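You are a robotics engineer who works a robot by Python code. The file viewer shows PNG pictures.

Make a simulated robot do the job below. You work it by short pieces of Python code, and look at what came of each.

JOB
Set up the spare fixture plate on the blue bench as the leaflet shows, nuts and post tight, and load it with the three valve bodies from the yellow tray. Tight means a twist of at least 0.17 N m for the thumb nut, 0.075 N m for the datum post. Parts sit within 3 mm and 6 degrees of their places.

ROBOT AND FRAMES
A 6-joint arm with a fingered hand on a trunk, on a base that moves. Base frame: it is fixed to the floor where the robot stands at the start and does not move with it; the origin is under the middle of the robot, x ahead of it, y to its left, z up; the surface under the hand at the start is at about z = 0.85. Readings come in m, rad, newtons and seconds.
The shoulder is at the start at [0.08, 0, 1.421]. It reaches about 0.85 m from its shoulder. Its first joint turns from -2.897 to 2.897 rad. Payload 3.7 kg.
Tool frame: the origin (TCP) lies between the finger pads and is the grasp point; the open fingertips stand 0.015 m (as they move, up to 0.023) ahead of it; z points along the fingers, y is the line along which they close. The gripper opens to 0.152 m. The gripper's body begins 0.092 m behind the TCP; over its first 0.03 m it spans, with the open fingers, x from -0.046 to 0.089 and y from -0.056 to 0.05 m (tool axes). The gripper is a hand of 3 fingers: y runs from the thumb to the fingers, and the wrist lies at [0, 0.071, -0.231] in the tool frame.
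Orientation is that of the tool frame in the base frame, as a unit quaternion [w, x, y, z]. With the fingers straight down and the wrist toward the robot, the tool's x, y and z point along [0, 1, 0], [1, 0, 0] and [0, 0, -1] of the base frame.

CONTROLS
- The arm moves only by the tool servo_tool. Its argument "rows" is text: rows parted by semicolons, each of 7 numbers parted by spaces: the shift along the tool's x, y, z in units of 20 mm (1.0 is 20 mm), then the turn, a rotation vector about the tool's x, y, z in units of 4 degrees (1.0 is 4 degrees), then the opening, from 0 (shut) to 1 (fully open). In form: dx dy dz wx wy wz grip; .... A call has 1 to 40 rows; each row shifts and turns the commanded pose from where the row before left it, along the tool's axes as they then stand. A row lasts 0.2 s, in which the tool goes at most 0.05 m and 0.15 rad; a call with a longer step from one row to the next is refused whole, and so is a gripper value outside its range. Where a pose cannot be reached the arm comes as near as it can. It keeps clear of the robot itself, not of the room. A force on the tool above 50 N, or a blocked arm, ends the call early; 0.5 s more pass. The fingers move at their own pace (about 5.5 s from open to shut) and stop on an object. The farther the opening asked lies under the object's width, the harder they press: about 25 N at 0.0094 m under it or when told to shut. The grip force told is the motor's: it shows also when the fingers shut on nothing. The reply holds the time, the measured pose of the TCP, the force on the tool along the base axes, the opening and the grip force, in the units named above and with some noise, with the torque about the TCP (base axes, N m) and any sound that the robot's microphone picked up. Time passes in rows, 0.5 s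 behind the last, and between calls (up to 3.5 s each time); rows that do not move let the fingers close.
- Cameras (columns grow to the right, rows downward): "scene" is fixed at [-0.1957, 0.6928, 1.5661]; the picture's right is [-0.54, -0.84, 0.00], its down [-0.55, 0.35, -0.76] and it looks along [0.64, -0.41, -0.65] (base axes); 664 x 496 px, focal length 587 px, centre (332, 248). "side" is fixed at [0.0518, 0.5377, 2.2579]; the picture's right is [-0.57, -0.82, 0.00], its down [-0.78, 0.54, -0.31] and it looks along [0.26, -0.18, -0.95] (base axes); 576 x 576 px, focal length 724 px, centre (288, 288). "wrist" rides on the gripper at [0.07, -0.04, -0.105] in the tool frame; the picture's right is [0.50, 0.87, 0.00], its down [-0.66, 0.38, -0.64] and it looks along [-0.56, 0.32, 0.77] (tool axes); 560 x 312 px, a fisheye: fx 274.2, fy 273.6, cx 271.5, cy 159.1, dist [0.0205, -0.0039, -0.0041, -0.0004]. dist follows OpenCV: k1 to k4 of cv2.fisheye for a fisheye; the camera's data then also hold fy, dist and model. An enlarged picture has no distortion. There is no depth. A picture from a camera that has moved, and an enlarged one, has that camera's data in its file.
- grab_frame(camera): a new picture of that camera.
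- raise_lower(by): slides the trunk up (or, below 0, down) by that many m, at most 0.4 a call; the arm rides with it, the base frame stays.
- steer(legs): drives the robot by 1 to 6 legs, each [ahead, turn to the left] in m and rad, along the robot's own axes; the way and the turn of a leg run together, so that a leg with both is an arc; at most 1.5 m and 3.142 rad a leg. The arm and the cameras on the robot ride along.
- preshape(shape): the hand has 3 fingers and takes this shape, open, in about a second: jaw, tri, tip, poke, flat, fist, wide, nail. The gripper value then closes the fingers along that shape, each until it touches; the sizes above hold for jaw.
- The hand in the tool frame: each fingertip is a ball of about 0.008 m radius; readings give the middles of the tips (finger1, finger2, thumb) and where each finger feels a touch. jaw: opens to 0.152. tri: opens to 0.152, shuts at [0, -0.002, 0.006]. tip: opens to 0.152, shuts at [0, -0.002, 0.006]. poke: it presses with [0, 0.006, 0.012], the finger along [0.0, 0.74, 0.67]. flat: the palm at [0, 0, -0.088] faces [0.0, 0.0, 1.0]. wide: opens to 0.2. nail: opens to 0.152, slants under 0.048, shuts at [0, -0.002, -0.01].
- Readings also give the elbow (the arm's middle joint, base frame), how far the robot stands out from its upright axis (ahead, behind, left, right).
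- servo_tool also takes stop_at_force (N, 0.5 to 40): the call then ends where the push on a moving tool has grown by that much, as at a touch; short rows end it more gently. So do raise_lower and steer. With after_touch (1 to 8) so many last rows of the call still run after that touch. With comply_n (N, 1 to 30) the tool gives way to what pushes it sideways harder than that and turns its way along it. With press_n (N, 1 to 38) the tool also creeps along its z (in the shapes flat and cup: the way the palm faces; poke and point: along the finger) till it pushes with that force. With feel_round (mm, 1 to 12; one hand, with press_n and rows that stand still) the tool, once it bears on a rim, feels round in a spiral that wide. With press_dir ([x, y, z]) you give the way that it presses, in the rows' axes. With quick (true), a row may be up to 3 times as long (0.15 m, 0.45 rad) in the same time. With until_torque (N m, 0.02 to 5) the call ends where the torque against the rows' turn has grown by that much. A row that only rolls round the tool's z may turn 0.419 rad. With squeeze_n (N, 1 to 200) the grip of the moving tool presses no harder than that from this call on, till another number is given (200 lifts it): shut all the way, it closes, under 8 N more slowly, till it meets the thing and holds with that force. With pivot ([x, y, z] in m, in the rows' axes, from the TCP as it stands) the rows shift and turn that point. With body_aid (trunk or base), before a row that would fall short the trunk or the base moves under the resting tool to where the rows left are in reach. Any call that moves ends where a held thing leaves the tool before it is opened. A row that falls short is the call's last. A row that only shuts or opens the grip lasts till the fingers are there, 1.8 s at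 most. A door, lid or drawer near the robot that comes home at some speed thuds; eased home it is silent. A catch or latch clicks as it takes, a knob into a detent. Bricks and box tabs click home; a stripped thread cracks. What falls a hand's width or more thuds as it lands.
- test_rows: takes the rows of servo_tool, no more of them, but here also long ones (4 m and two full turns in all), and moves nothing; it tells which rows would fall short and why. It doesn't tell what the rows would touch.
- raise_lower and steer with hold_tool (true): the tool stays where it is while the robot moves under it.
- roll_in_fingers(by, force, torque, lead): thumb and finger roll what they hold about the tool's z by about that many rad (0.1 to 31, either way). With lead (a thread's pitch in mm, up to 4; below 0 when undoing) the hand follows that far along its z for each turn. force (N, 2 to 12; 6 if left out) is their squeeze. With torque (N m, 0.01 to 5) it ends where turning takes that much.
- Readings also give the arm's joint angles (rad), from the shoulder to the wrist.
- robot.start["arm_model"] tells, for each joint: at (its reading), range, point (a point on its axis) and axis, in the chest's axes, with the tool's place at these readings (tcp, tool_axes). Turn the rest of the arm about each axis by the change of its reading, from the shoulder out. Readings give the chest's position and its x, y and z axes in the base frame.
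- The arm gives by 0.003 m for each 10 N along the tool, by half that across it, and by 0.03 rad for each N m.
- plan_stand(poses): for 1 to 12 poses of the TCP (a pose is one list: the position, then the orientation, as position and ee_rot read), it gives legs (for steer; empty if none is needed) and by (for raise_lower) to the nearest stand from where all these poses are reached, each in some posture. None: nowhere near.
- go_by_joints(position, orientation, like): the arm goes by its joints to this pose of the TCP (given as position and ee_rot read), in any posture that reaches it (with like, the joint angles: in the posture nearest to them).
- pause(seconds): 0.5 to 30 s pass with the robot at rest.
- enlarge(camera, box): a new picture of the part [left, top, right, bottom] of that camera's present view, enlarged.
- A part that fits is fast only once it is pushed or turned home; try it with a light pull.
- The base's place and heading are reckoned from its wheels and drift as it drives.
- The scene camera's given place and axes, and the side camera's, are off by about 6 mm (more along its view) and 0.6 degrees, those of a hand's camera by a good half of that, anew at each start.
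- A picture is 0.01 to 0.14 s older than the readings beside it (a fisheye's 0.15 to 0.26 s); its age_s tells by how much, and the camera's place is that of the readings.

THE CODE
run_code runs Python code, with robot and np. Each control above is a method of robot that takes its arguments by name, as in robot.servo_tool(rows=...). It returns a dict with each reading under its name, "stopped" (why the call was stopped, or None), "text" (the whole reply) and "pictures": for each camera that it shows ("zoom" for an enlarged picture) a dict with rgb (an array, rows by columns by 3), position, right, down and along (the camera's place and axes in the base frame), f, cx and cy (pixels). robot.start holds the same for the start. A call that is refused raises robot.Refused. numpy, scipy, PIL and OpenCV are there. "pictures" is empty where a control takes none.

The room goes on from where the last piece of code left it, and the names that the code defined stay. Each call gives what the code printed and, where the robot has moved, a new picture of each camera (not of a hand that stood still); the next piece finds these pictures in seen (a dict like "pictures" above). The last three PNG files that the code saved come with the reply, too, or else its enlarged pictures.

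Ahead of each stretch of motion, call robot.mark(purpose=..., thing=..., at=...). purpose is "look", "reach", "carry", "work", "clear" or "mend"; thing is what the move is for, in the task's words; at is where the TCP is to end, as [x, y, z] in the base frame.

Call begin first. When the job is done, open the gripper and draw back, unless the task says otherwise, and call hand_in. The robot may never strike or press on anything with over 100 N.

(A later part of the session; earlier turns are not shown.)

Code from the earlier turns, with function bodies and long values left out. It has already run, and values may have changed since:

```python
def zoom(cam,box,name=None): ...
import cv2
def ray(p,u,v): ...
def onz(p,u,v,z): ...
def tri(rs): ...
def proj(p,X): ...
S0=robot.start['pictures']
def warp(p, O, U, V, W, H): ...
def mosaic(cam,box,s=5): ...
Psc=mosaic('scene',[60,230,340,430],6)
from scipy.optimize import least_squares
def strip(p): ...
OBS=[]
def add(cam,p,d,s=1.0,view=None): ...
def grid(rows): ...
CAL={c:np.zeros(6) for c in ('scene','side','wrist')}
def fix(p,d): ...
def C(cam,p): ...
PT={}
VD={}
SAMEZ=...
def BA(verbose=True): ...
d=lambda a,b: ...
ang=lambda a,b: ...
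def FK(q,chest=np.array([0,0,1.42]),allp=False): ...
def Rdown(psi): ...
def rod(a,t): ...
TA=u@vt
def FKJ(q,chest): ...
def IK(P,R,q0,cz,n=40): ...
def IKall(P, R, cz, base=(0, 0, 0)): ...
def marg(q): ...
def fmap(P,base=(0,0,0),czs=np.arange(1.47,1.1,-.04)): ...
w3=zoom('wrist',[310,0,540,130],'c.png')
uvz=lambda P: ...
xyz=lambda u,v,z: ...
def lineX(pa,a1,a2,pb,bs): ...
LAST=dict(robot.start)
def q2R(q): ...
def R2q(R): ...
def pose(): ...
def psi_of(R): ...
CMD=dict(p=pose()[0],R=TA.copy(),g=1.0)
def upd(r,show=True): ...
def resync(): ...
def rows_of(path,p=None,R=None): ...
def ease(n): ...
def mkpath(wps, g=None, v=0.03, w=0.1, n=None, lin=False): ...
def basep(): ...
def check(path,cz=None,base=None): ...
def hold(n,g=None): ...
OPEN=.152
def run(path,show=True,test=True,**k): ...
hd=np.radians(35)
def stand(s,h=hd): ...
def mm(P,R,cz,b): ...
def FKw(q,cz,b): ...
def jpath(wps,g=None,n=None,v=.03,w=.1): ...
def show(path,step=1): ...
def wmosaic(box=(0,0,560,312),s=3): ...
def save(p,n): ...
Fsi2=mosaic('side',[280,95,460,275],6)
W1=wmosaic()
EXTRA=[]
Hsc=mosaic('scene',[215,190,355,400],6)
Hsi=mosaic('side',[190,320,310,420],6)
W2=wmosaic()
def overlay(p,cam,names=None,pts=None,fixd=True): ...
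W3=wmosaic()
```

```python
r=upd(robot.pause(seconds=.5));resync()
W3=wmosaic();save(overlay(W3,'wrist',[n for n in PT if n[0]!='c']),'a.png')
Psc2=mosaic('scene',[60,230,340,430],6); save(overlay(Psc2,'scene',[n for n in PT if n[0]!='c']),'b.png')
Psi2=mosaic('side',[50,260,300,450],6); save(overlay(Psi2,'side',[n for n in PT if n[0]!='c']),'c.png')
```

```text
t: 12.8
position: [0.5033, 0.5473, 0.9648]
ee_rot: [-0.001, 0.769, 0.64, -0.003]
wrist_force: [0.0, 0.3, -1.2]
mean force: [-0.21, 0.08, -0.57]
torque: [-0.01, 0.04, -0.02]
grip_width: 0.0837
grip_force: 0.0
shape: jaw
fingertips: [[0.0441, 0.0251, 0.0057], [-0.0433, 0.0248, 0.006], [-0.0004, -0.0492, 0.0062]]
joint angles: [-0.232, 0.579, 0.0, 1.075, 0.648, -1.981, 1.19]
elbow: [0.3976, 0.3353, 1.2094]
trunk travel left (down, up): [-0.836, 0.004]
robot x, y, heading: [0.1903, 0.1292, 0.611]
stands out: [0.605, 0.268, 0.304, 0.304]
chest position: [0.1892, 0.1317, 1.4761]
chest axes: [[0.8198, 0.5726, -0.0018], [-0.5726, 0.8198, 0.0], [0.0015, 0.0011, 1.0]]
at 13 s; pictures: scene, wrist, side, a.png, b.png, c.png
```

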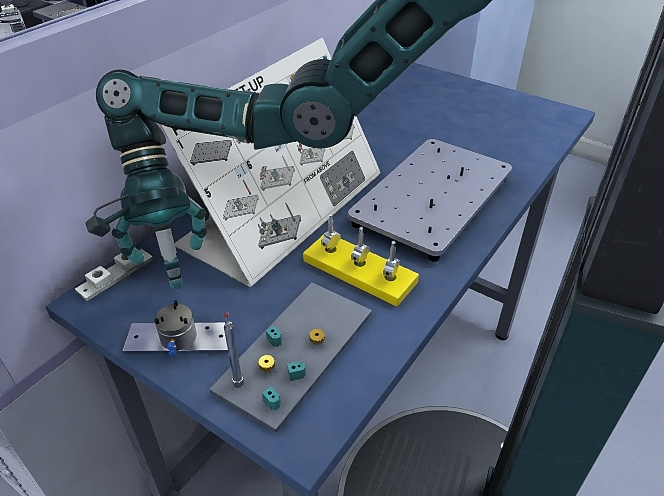

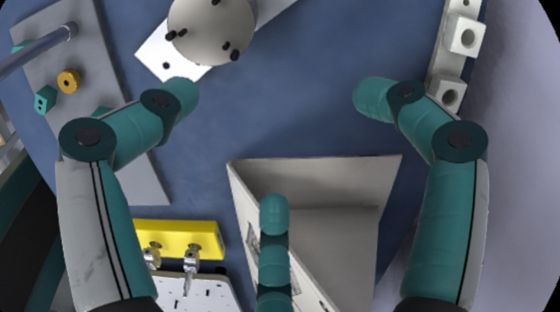

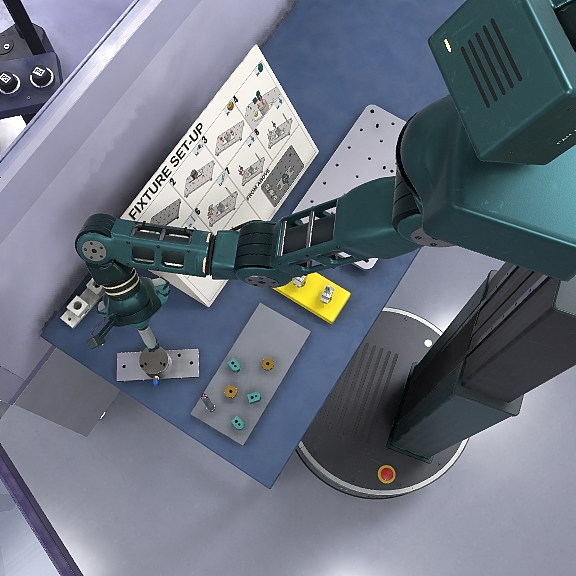

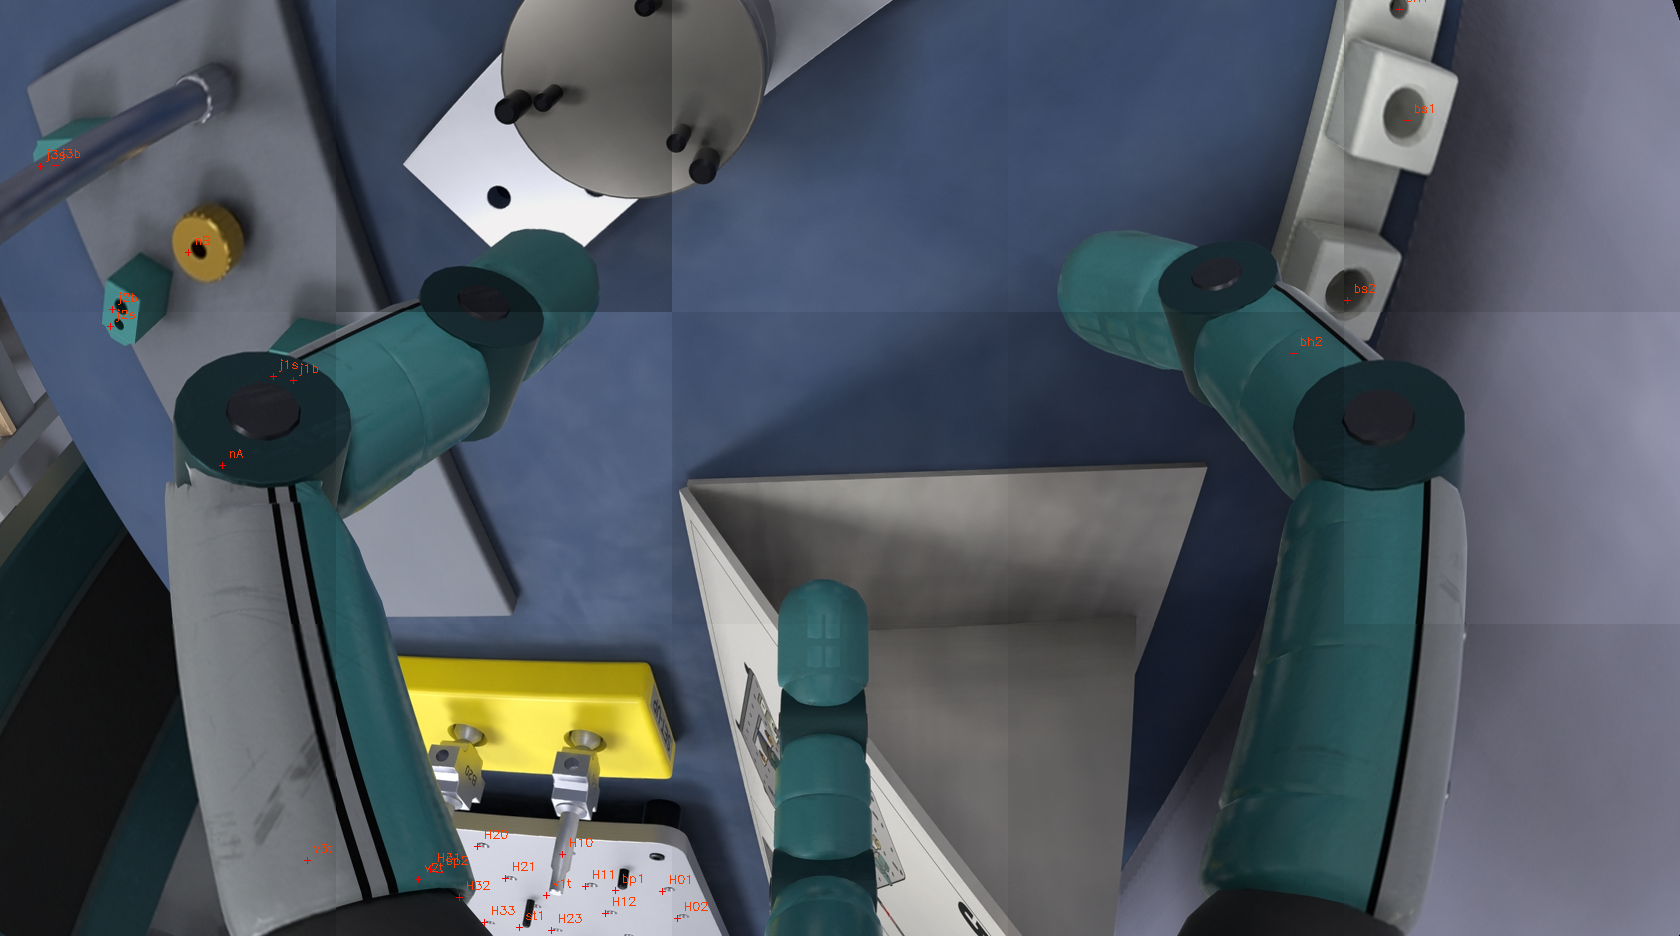

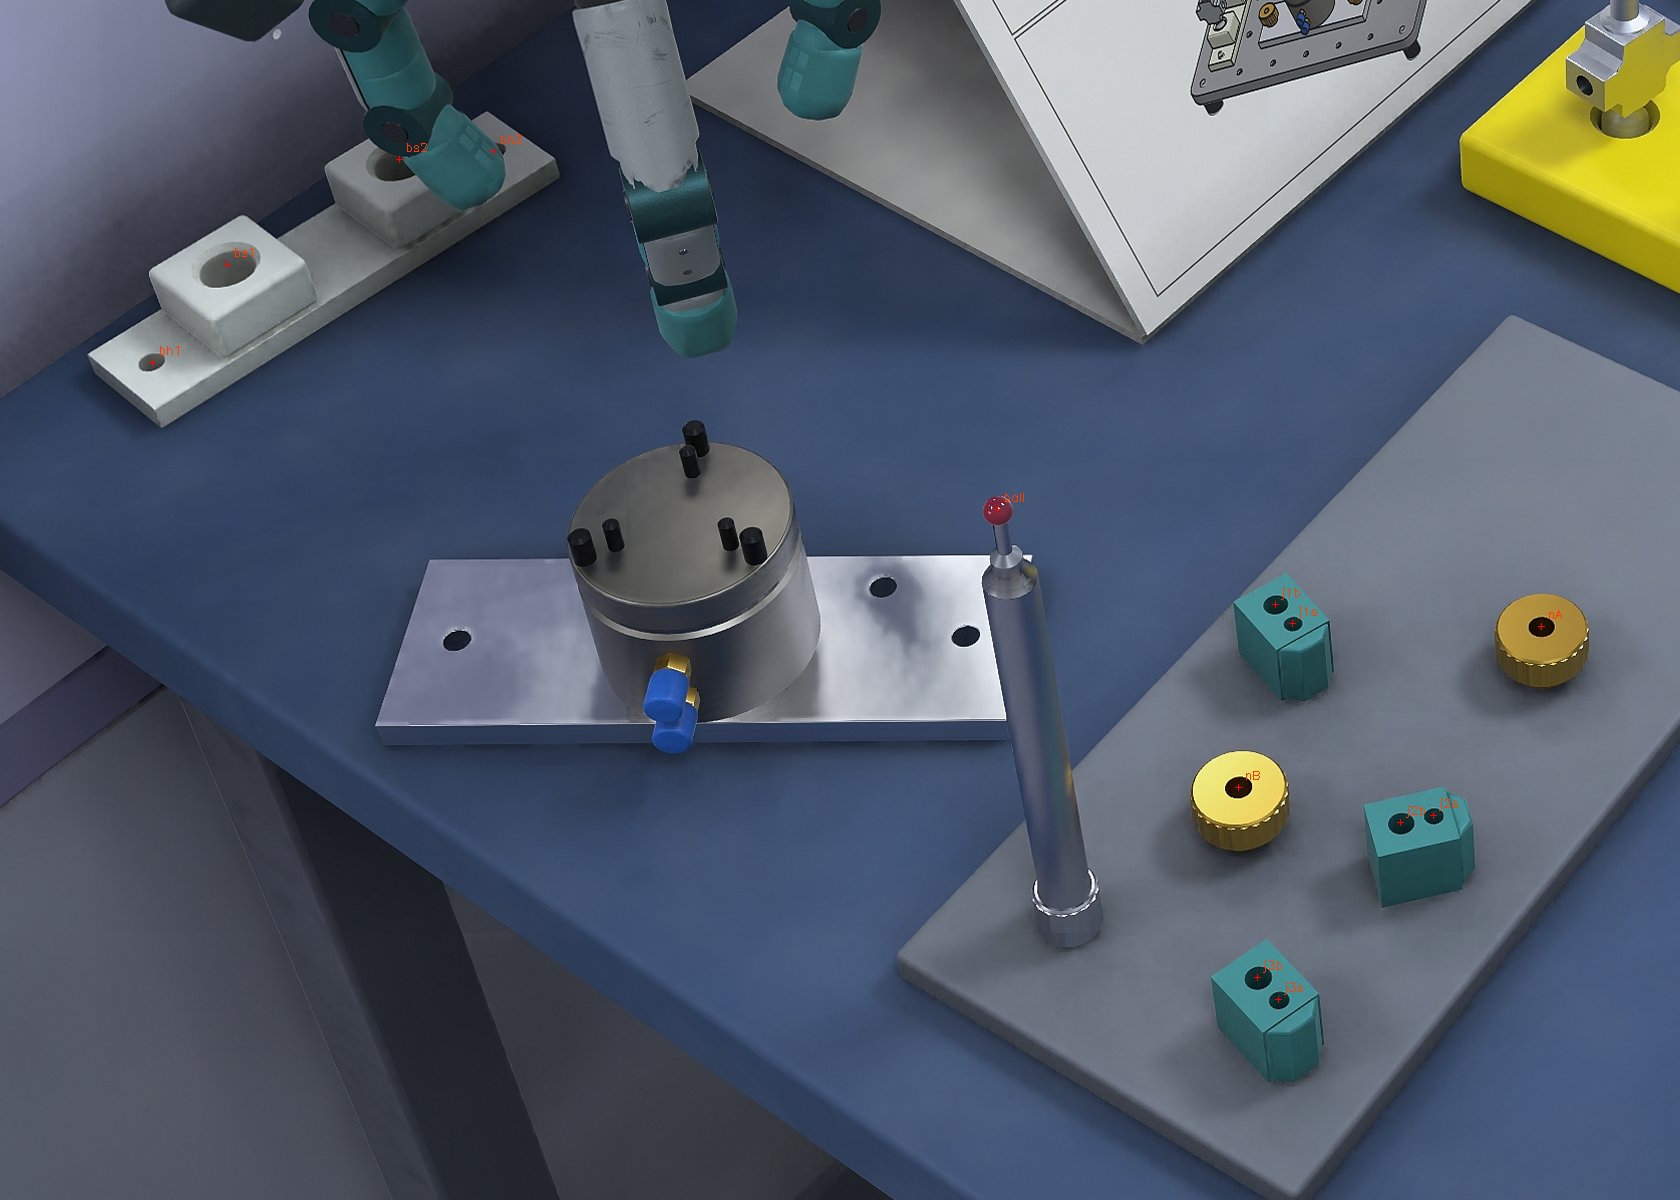

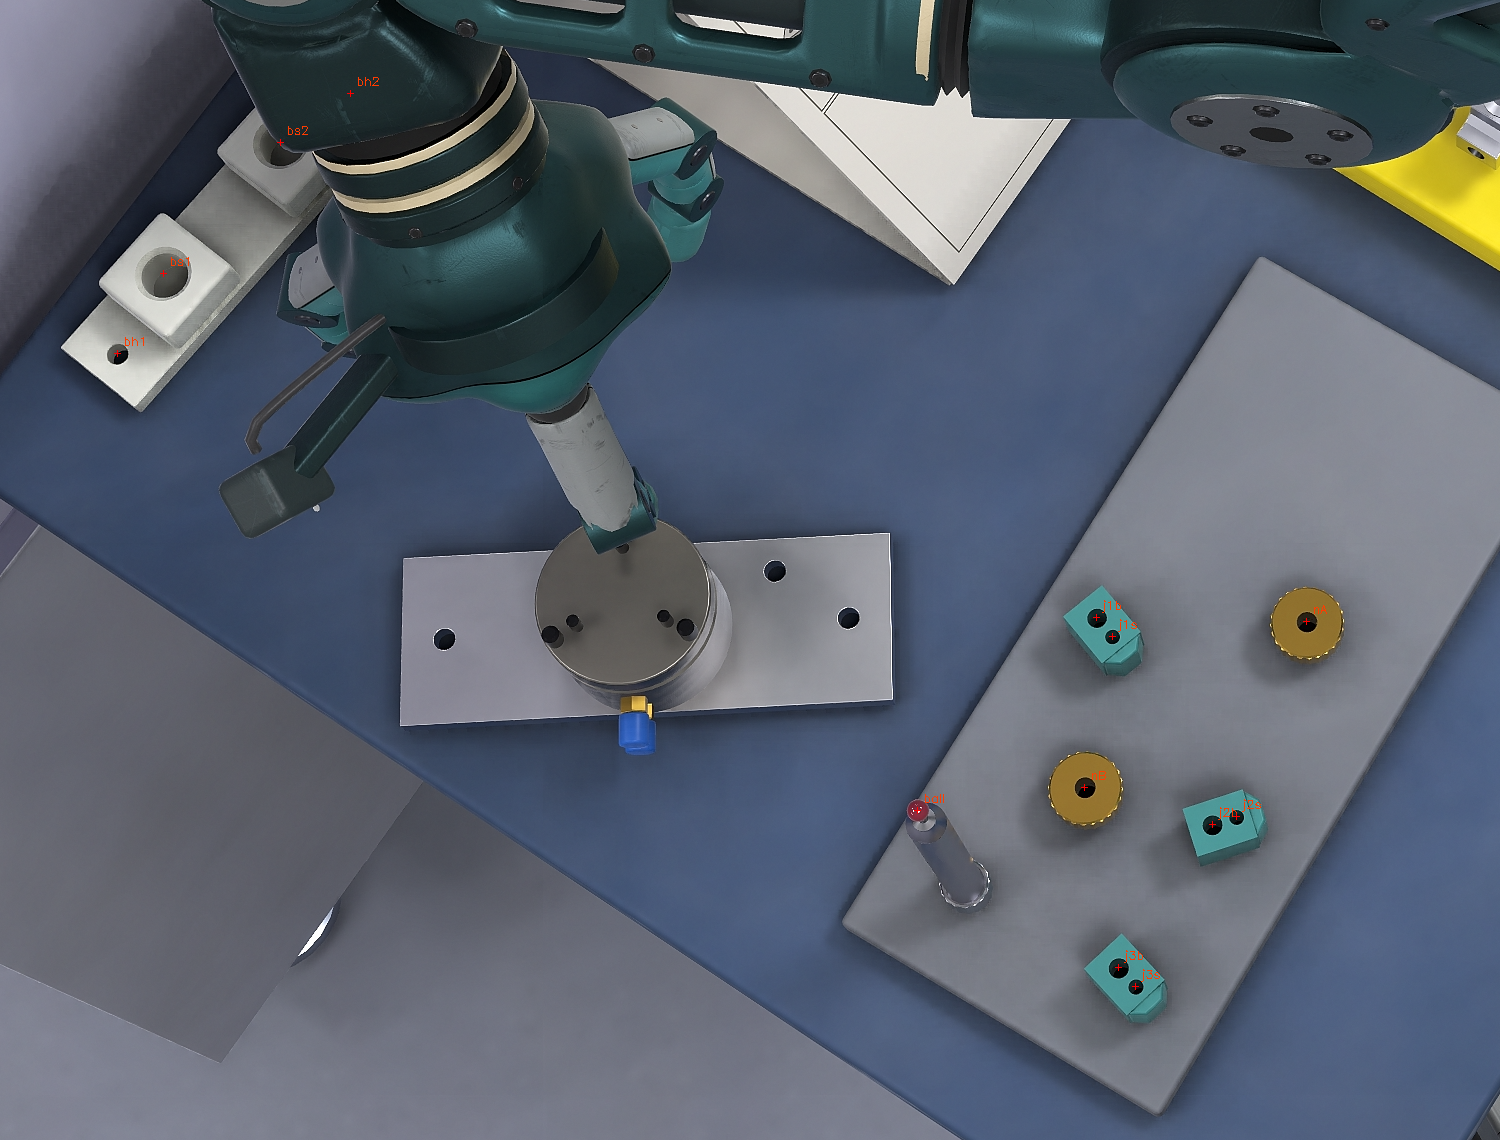

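```python
DR={0:np.zeros(3)};VS={0:0,1:0};ST=[1];DR[1]=np.zeros(3)
def drift(p,dr):
    R=rod([0,0,1],dr[2]);q=dict(p);q['position']=R@np.array(p['position'])+[dr[0],dr[1],0]
    for k in('right','down','along'):q[k]=R@np.array(p[k])
    return q
def C(cam,p,view=None):
    if cam=='wrist':
        return drift(fix(p,CAL[cam]+VD.get(view,0)),DR[VS.get(view,p.get('stand',ST[0]))])
    return fix(p,CAL[cam])
def pose():
    dr=DR[ST[0]];R=rod([0,0,1],dr[2]);return R@np.array(LAST['position'],float)+[dr[0],dr[1],0],R@q2R(LAST['ee_rot'])
def basep():
    dr=DR[ST[0]];c=np.array(LAST['chest position']);a=LAST['chest axes'][0];p=rod([0,0,1],dr[2])@c
    return (p[0]+dr[0],p[1]+dr[1],np.arctan2(a[1],a[0])+dr[2])
def addw(p,dd,s=1.0):
    v=p.get('view')
    if v is None: v=p['view']=max(VS)+1;VS[v]=p.get('stand',ST[0])
    add('wrist',p,dd,s,v);return v
VSIG={}
def BA(verbose=True):
    names=sorted({o[2] for o in OBS})
    names=[n for n in names if len({(o[0],o[5]) for o in OBS if o[2]==n})>1]
    obs=[o for o in OBS if o[2] in names]
    views=sorted({o[5] for o in obs if o[5] is not None});stands=[s for s in DR if s]
    X0=[PT[n] if n in PT else tri([ray(C(o[0],o[1],o[5]),*o[3]) for o in obs if o[2]==n])[0] for n in names]
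    cams=list(CAL);ix={n:i for i,n in enumerate(names)}
    groups={}
    for o in obs: groups.setdefault((o[0],o[5],o[1]['f'],o[1]['cx'],o[1]['cy'],tuple(o[1]['position'])),[]).append(o)
    G=[(g[0][0],g[0][1],g[0][5],np.array([ix[o[2]] for o in g]),np.array([o[3] for o in g]),np.array([o[4] for o in g])) for g in groups.values()]
    nv=len(views);ns=len(stands);k=18+6*nv+3*ns
    SZ=[[ix[n] for n in names if f(n)] for f in SAMEZ]
    def res(x,detail=False):
        cal=x[:18].reshape(3,6);vd=x[18:18+6*nv].reshape(nv,6);dr=x[18+6*nv:k].reshape(ns,3);X=x[k:].reshape(-1,3);r=[]
        for cam,p,v,ii,uv,s in G:
            dd=cal[cams.index(cam)].copy()
            if v is not None: dd+=vd[views.index(v)]
            q=fix(p,dd)
            if v is not None and VS[v]: q=drift(q,dr[stands.index(VS[v])])
            e=proj(q,X[ii])-uv
            if detail and (v in views[-2:] or np.abs(e).max()>2.5): print(cam,v,'rms',np.sqrt((e**2).mean()).round(2),[(names[i],ee.round(1).tolist()) for i,ee in zip(ii,e) if np.abs(ee).max()>2])
            r.append((e/s[:,None]/.6).ravel())
        r.append(cal[0]/[.005,.005,.009,.008,.008,.008]);r.append(cal[1]/[.005,.005,.009,.008,.008,.008]);r.append(cal[2]/[.003,.003,.004,.005,.005,.005])
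        r.append((vd/[.0002,.0002,.0002,.0007,.0007,.0007]/np.array([VSIG.get(v,1) for v in views])[:,None]).ravel());r.append((dr/.02).ravel())
        for ii in SZ:
            if len(ii)>1:z=X[ii,2];r.append((z-z.mean())/.0001)
        for f in EXTRA: r.append(np.atleast_1d(f({n:X[ix[n]] for n in names})))
        return np.concatenate(r)
    x0=np.concatenate([np.concatenate([CAL[c] for c in cams]),np.concatenate([VD.get(v,np.zeros(6)) for v in views]),np.concatenate([DR[s] for s in stands]),np.ravel(X0)])
    s=least_squares(res,x0,x_scale=.001,loss='soft_l1',f_scale=2,max_nfev=25)
    old=DR[ST[0]].copy()
    for i,c in enumerate(cams): CAL[c]=s.x[6*i:6*i+6]
    for i,v in enumerate(views): VD[v]=s.x[18+6*i:24+6*i]
    for i,v in enumerate(stands): DR[v]=s.x[18+6*nv+3*i:21+6*nv+3*i]
    for n in names: PT[n]=s.x[k:].reshape(-1,3)[ix[n]]
    new=DR[ST[0]];R=rod([0,0,1],new[2]-old[2])
    CMD['p']=R@(CMD['p']-[old[0],old[1],0])+[new[0],new[1],0];CMD['R']=R@CMD['R']
    if verbose: res(s.x,True);print(CAL);print('vd',{v:VD[v] for v in views[-2:]});print('drift',DR)
add('scene',Psc2,dict(kh1=(457,640),kh2=(965.5,635.5),kh3=(882,586.5),kc1=(430,561),kc2=(375.5,726)))
add('side',Psi2,dict(kh1=(444.5,639),kh2=(848.5,618),kh3=(774.5,571),kc1=(403.5,558.5),kc2=(400.5,725.5),kc3=(892.5,699)))
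v=addw(W3,dict(kh2=(499,197),kc3=(403.5,164),nB=(199,248),bh1=(1399.5,6),bs1=(1410,113),H20=(484,845),H21=(512,877.5),H11=(592.5,885),H12=(612,912),H01=(669,889.5),H02=(684,916),H33=(490,922)))
VSIG[v]=3
SAMEZ[3]=lambda n:n[:2] in('ch','cc','kh','kc')
BA()
for n in('kh1','kh2','kh3','H10','st1','st2'):print(n,PT[n])
print(ang('kh1','kh2'),d('kh1','kh2'),(PT['kh1']+PT['kh2'])/2,pose(),basep())
cs,ci=C('scene',Psc2),C('side',Psi2)
cc=(PT['kh1']+PT['kh2'])/2
for z in(.9,.902,.904):
    print(z,[np.linalg.norm((onz(cs,*p,z)-cc)[:2]).round(4) for p in[(665,603),(720,443),(792,500),(572,530)]])
for psi in(0,10,20,30):
    print(psi,[mm([cc[0],cc[1],z],Rdown(psi),1.476,basep()) for z in(.875,.885,.9,.92,.95,.97,1.0)])
```

```text
wrist 1 rms 0.54 [('H03', [-2.4, -0.7])]
wrist 2 rms 0.43 []
{'scene': array([-0.0006, -0.0012,  0.0018, -0.0106, -0.0045, -0.0004]), 'side': array([ 0.0028,  0.0003, -0.0062,  0.0024,  0.0002,  0.0028]), 'wrist': array([-0.0041, -0.0006,  0.0008,  0.0016,  0.0003, -0.0062])}
vd {1: array([-0.    , -0.0001,  0.    , -0.0001, -0.0002, -0.0005]), 2: array([-0.    ,  0.0013, -0.0021,  0.0016,  0.0014,  0.0012])}
drift {0: array([0., 0., 0.]), 1: array([-0.0041, -0.0003, -0.0035])}
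kh1 [0.4815 0.6309 0.8546]
kh2 [0.4113 0.5178 0.8546]
kh3 [0.4387 0.5295 0.8546]
H10 [0.4855 0.1529 0.879 ]
st1 [0.4688 0.0491 0.8993]
st2 [ 0.5194 -0.0738  0.8992]
-121.82906773554414 0.13310631677268916 [0.4464 0.5743 0.8546] (array([0.5012, 0.5452, 0.9648]), array([[ 0.185 ,  0.9827, -0.0059],
       [ 0.9827, -0.1851, -0.0023],
       [-0.0033, -0.0054, -1.    ]])) (np.float64(0.1856106750638567), np.float64(0.13069084796294728), np.float64(0.6061737765137839))
0.9 [np.float64(0.0274), np.float64(0.0274), np.float64(0.028), np.float64(0.0269)]
0.902 [np.float64(0.0291), np.float64(0.0257), np.float64(0.0282), np.float64(0.0264)]
0.904 [np.float64(0.0309), np.float64(0.0241), np.float64(0.0286), np.float64(0.026)]
0 [' 0.36', ' 0.34', ' 0.26', ' 0.16', ' 0.05', '-0.01', '-0.10']
10 ['  -  ', ' 0.25', ' 0.23', ' 0.12', '-0.01', '-0.08', '-0.17']
20 ['  -  ', '  -  ', ' 0.25', ' 0.09', '-0.05', '-0.13', '-0.23']
30 ['  -  ', '  -  ', '  -  ', ' 0.09', '-0.08', '-0.17', '-0.28']
at 13 s; pictures: none, as the robot has not moved
```

```python
robot.mark(purpose='reach',thing='chuck',at=[cc[0],cc[1],.888])
path=mkpath([([cc[0],cc[1],.932],Rdown(12))],n=8,g=.08/OPEN);show(path)
print(robot.test_rows(rows=rows_of(path+[(np.array([cc[0],cc[1],.886]),Rdown(12),.5)]))['text'])
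r=run(path+[path[-1]])
W4=wmosaic();save(overlay(W4,'wrist',[n for n in PT if n[0]!='c']),'a.png')
```

```text
[0.669 0.316 0.963] psi -10 tilt 0 0.03
[0.664 0.322 0.96 ] psi -7 tilt 0 0.03
[0.658 0.329 0.954] psi -3 tilt 0 0.03
[0.651 0.338 0.948] psi 1 tilt 0 0.03
[0.643 0.347 0.942] psi 5 tilt 0 0.04
[0.637 0.355 0.937] psi 8 tilt 0 0.05
[0.633 0.36  0.933] psi 11 tilt 0 0.05
[0.631 0.362 0.932] psi 12 tilt 0 0.06
every row is in reach
fingertips at the last pose, as now bent (base frame): [[0.462, 0.624, 0.881], [0.481, 0.538, 0.881], [0.398, 0.565, 0.881]]
t: 14.8
position: [0.4469, 0.5753, 0.9336]
ee_rot: [-0.001, 0.627, 0.779, 0.001]
wrist_force: [0.2, -0.3, -0.1]
torque: [-0.02, -0.06, -0.03]
grip_width: 0.0791
grip_force: 0.0
shape: jaw
fingertips: [[0.0409, 0.0242, 0.006], [-0.0417, 0.024, 0.0062], [0.0002, -0.048, 0.0058]]
joint angles: [-0.394, 0.648, 0.0, 0.824, 0.515, -1.951, 0.867]
elbow: [0.3796, 0.3714, 1.2257]
joints allow a turn about the tool's z of: [2.094, -3.84]
trunk travel left (down, up): [-0.836, 0.004]
robot x, y, heading: [0.1904, 0.1292, 0.611]
stands out: [0.592, 0.268, 0.325, 0.304]
chest position: [0.1876, 0.13, 1.4755]
chest axes: [[0.8198, 0.5726, -0.0002], [-0.5726, 0.8198, -0.0002], [0.0001, 0.0003, 1.0]]
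pose err mm [-1.53 -0.94  1.6 ] deg [0.16 0.02 0.14]
at 15 s; pictures: scene, wrist, side, a.png
```

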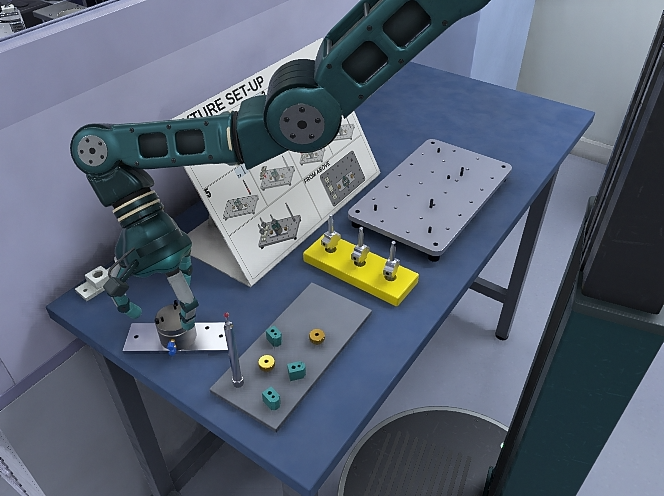

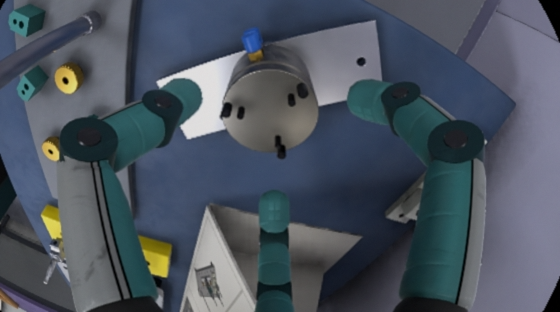

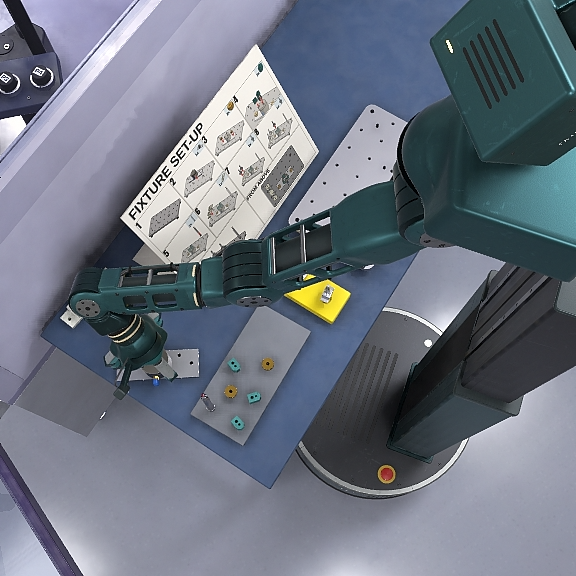

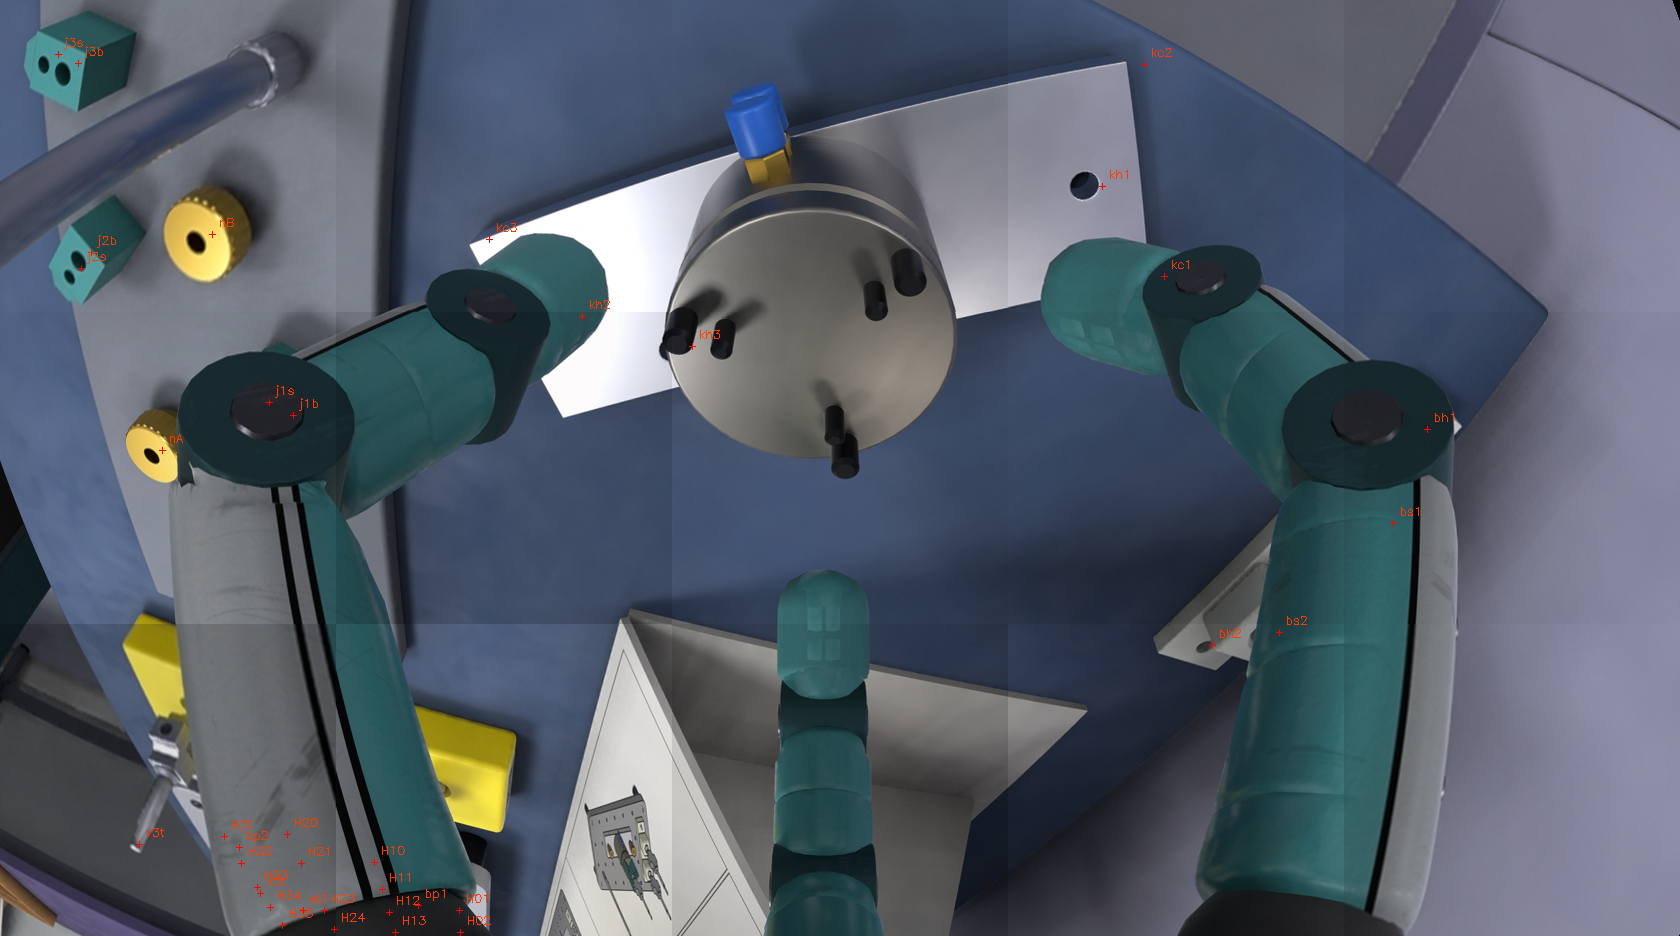

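```python
VSIG[2]=30
v=addw(W4,dict(kh1=(1084.5,185.5),kc2=(1127,62),kc3=(469.5,245),nB=(196,242),j3b=(63,74),j3s=(43.5,64),j2b=(78,259.5),j2s=(69,277),nA=(151.5,456),bh2=(1204,647),v3t=(135.5,848)))
BA()
def totool(X):
    p,R=pose();return R.T@(np.array(X)-p)
# nominal camera in tool frame
def camtool(p,rd):
    R=q2R(rd['ee_rot']);return R.T@(p['position']-np.array(rd['position'])),R.T@np.stack([p['right'],p['down'],p['along']],1)
print(camtool(W4,LAST));print(camtool(S0['wrist'],robot.start))
print(TA.T@np.stack([S0['wrist'][k] for k in('right','down','along')],1))
p,R=pose();cw=C('wrist',W4)
print([proj(cw,p+R@np.array(t)) for t in LAST['fingertips']])
cc=(PT['kh1']+PT['kh2'])/2;print(cc,p,PT['H10'],d('H10','H16'))
```

```text
wrist 2 rms 0.43 []
wrist 3 rms 0.34 []
{'scene': array([-0.0024, -0.0017,  0.004 , -0.0103, -0.0055,  0.0001]), 'side': array([ 0.002 ,  0.002 , -0.0014,  0.0027, -0.0011,  0.0029]), 'wrist': array([-0.0035, -0.0012, -0.0016,  0.0013,  0.0022, -0.0052])}
vd {2: array([-0.0059,  0.0032, -0.0021,  0.0027,  0.004 , -0.0023]), 3: array([ 0.    , -0.0001,  0.0001, -0.    ,  0.0004,  0.0004])}
drift {0: array([0., 0., 0.]), 1: array([-0.0027,  0.0042, -0.0077])}
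(array([ 0.0709, -0.0385, -0.1042]), array([[ 0.4973, -0.6626, -0.5601],
       [ 0.8675,  0.3808,  0.3199],
       [ 0.0013, -0.645 ,  0.7642]]))
(array([ 0.0713, -0.0393, -0.1053]), array([[ 0.4994, -0.6635, -0.5572],
       [ 0.8663,  0.3816,  0.3222],
       [-0.0012, -0.6436,  0.7654]]))
[[ 0.5001 -0.6627 -0.5575]
 [ 0.8659  0.3825  0.3222]
 [-0.0003 -0.6439  0.7651]]
[array([1088.7582,  312.8895]), array([820.9677, 614.7974]), array([557.6663, 306.1498])]
[0.4458 0.5762 0.8583] [0.4486 0.576  0.9336] [0.4849 0.1572 0.8822] 0.3005760937475648
at 15 s; pictures: none, as the robot has not moved
```

```python
EXTRA=[lambda P:(np.linalg.norm(P['H10']-P['H16'])-.3)/.0004]
BA(False);cc=(PT['kh1']+PT['kh2'])/2
CT=[camtool(W4,LAST),camtool(S0['wrist'],robot.start)]
RCT=TA.T@np.stack([S0['wrist'][k] for k in('right','down','along')],1);u,_,vt=np.linalg.svd(RCT);RCT=u@vt
def upd(r,show=True):
    LAST.clear();LAST.update(r)
    if 'wrist' in r['pictures']:CT.append(camtool(r['pictures']['wrist'],r))
    if show:print('\n'.join(l for l in r['text'].split('\n') if not l.startswith(('elbow','stands out','chest','robot x','ee_rot'))))
    return r
def pose():
    p=drift(robot.grab_frame(camera='wrist')['pictures']['wrist'],DR[ST[0]])
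    Rc=np.stack([p[k] for k in('right','down','along')],1);u,_,vt=np.linalg.svd(Rc);R=u@vt@RCT.T
    return p['position']-R@np.mean([c[0] for c in CT],0),R
resync();print(CMD,cc)
path=mkpath([([cc[0],cc[1],.92],Rdown(12)),([cc[0],cc[1],.889],Rdown(12))],n=6,g=.074/OPEN)
r=run(path+[(path[-1][0],path[-1][1],.04/OPEN)]*3)
```

```text
{'p': array([0.4488, 0.5754, 0.9332]), 'R': array([[-0.203 ,  0.9792, -0.0005],
       [ 0.9792,  0.203 ,  0.0007],
       [ 0.0008, -0.0004, -1.    ]]), 'g': 0.5263157894736842} [0.4454 0.5764 0.8588]
t: 18.4
position: [0.4456, 0.576, 0.8874]
wrist_force: [0.9, -1.9, -0.2]
mean force: [0.46, -0.97, 0.03]
torque: [-0.09, -0.06, 0.02]
grip_width: 0.0536
grip_force: 24.5
shape: jaw
fingertips: [[0.0278, 0.0164, 0.0051], [-0.0309, 0.0183, 0.0061], [0.0004, -0.0314, 0.0049]]
touch: [[0.0228, 0.014, 0.0051], [-0.0267, 0.0159, 0.0057], [-0.001, -0.0269, 0.0045]]
joint angles: [-0.403, 0.782, 0.0, 0.365, 0.48, -1.662, 0.717]
joints allow a turn about the tool's z of: [2.094, 0.0]
trunk travel left (down, up): [-0.836, 0.004]
pose err mm [-0.12 -1.31 -1.51] deg [-0.03 -0.12 -0.37]
at 18 s; pictures: scene, wrist, side
```

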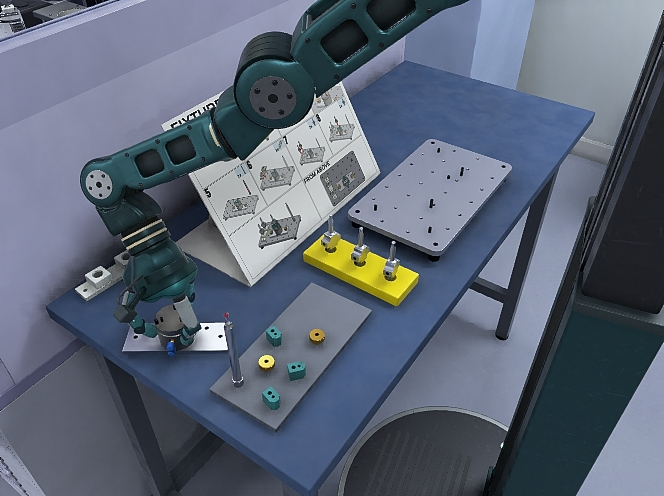

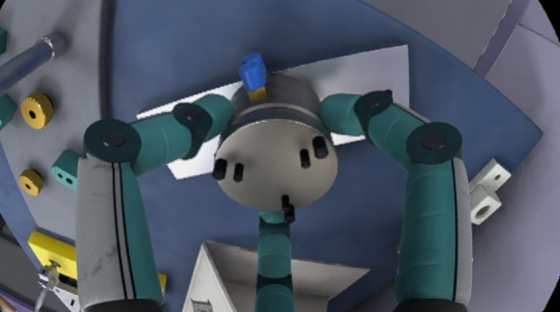

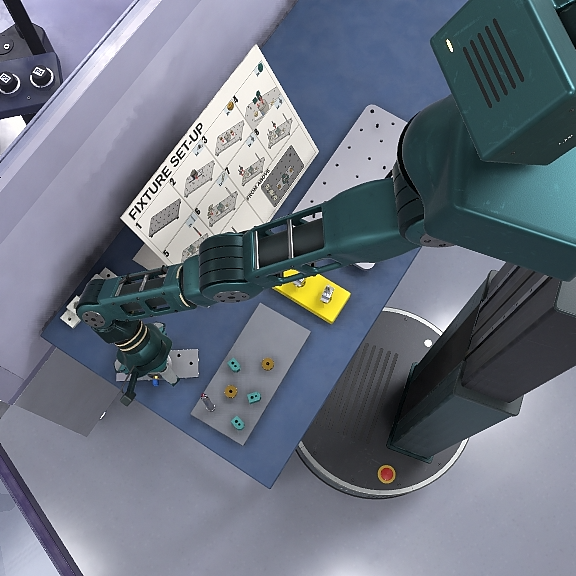

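```python
W5=wmosaic();save(overlay(W5,'wrist',[n for n in PT if n[0]!='c']),'a.png')
Psc3=mosaic('scene',[100,270,260,380],6); save(overlay(Psc3,'scene',[n for n in PT if n[0]!='c']),'b.png')
def circ(P):
    P=np.array(P)[:,:2];s=np.linalg.lstsq(np.c_[2*P,np.ones(len(P))],(P**2).sum(1),rcond=None)[0];return s[:2],np.sqrt(s[2]+s[0]**2+s[1]**2)
print(circ(LAST['fingertips']),circ(LAST['touch']),[c[0] for c in CT])
```

```text
(array([-0.0021,  0.0018]), np.float64(0.03325089909181109)) (array([-0.0025,  0.0013]), np.float64(0.02827006917252314)) [array([ 0.0709, -0.0385, -0.1042]), array([ 0.0713, -0.0393, -0.1053])]
at 18 s; pictures: a.png, b.png
```

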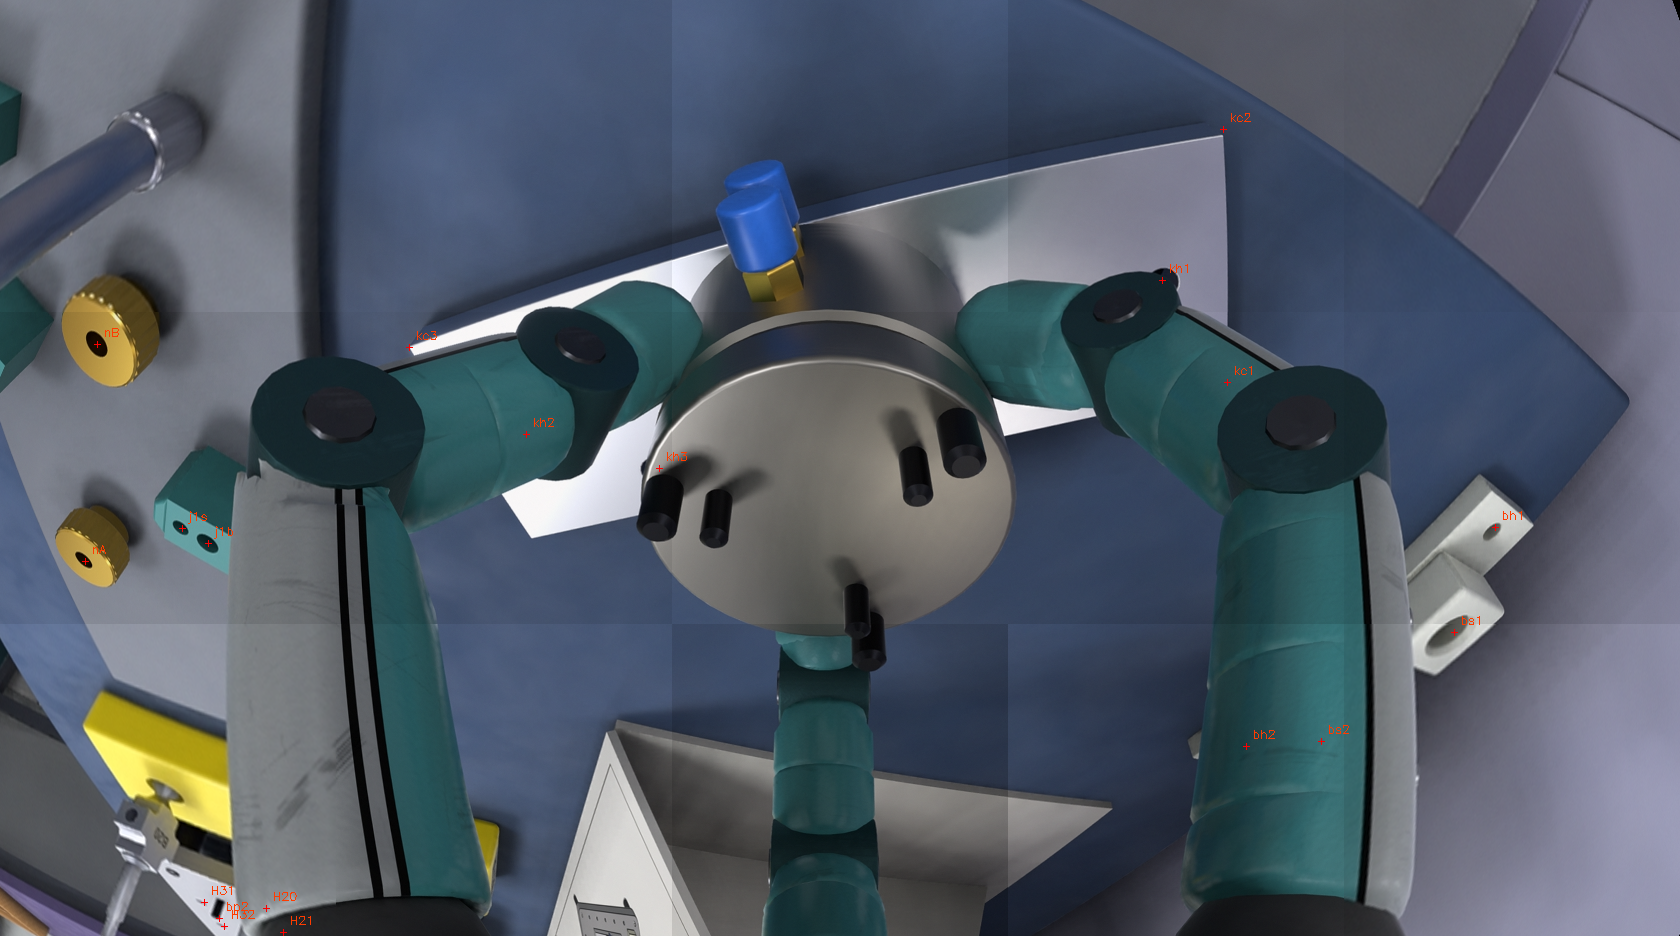

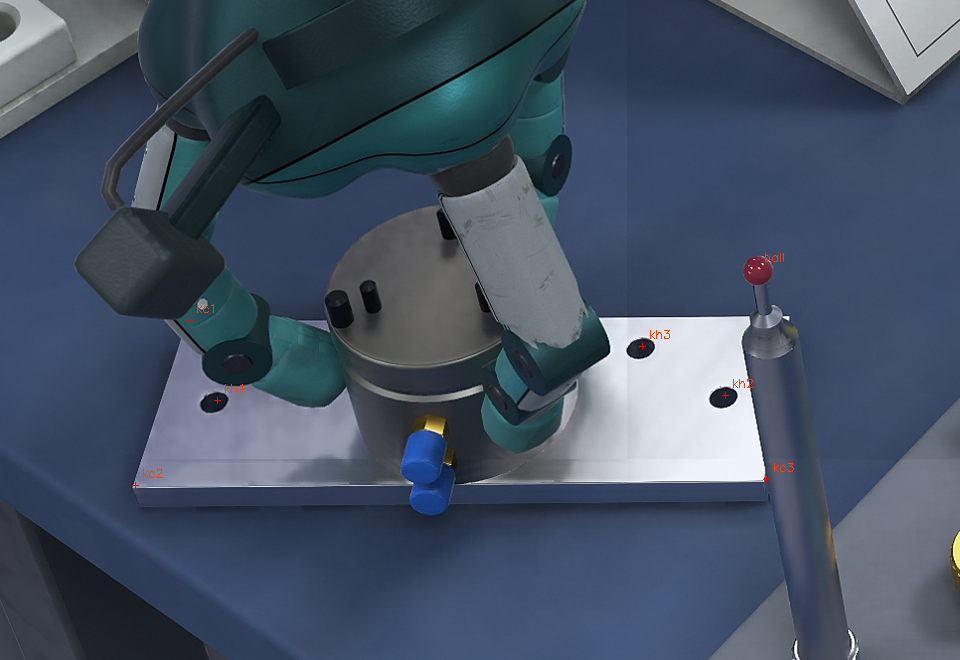

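```python
def upd(r,show=True):
    LAST.clear();LAST.update(r)
    CT.append(camtool(robot.grab_frame(camera='wrist')['pictures']['wrist'],r))
    if show:print('\n'.join(l for l in r['text'].split('\n') if not l.startswith(('elbow','stands out','chest','robot x','ee_rot'))))
    return r
CT.append(camtool(W5,LAST));print(CT[-1][0])
add('scene',Psc3,dict(khh1=(214,402),khh2=(723,397),kcc2=(133,487)))
v5=addw(W5,dict(kcc2=(1222.5,136.5),nB=(97,344),nA=(84,560),j1s=(181,527),j1b=(207.5,543.5),bh1=(1491.5,531)))
BA()
cs=C('scene',Psc3);zt=PT['kh1'][2]
h1,h2=onz(cs,214,402,zt),onz(cs,723,397,zt)
print(totool((h1+h2)/2),totool(h1),totool(h2))
cw=C('wrist',W5)
for z in(.911,.913):
    pins=[onz(cw,*p,z) for p in[(965,466),(655,530),(870,662),(918.5,499),(714,540),(857.5,631)]]
    print(z,circ([totool(x) for x in pins[:3]]),circ([totool(x) for x in pins[3:]]))
# white dot by the hand camera
X,e=tri([ray(C('scene',Psc2),277,34),ray(C('side',Psi2),316,508)]);print(X,e,C('wrist',W3,2)['position'])
for P_,uv,Wp,vv in((Hsc,(277,573.5),W1,1),(Psc3,(202,304),W5,v5)):
    print(proj(C('scene',P_),C('wrist',Wp,vv)['position']),uv)
```

```text
[ 0.0702 -0.0411 -0.1047]
wrist 3 rms 0.38 []
wrist 4 rms 0.39 []
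{'scene': array([-0.0021, -0.0018,  0.0043, -0.0105, -0.0059,  0.    ]), 'side': array([ 0.0025,  0.0014, -0.0008,  0.0022, -0.0016,  0.0027]), 'wrist': array([-0.0035, -0.0011, -0.0018,  0.0015,  0.002 , -0.0056])}
vd {3: array([-0.0002,  0.0001,  0.0004, -0.0005, -0.0005,  0.0023]), 4: array([ 0.0002, -0.0001, -0.0002,  0.0004,  0.0008, -0.0013])}
drift {0: array([0., 0., 0.]), 1: array([-0.0013,  0.0035, -0.005 ])}
[ 0.0011 -0.0002  0.0291] [0.049  0.0455 0.0291] [-0.0468 -0.0458  0.029 ]
0.911 (array([-0.0011,  0.0005]), np.float64(0.024911840685068777)) (array([-0.0009,  0.0005]), np.float64(0.016626676313450932))
0.913 (array([ 0.0006, -0.0006]), np.float64(0.02430206152343204)) (array([ 0.0009, -0.0006]), np.float64(0.016219697123458828))
[0.4675 0.6283 1.0715] [0.0, 0.0] [0.4712 0.6215 1.073 ]
[278.0054 547.6774] (277, 573.5)
[196.1562 280.4412] (202, 304)
at 18 s; pictures: none, as the robot has not moved
```

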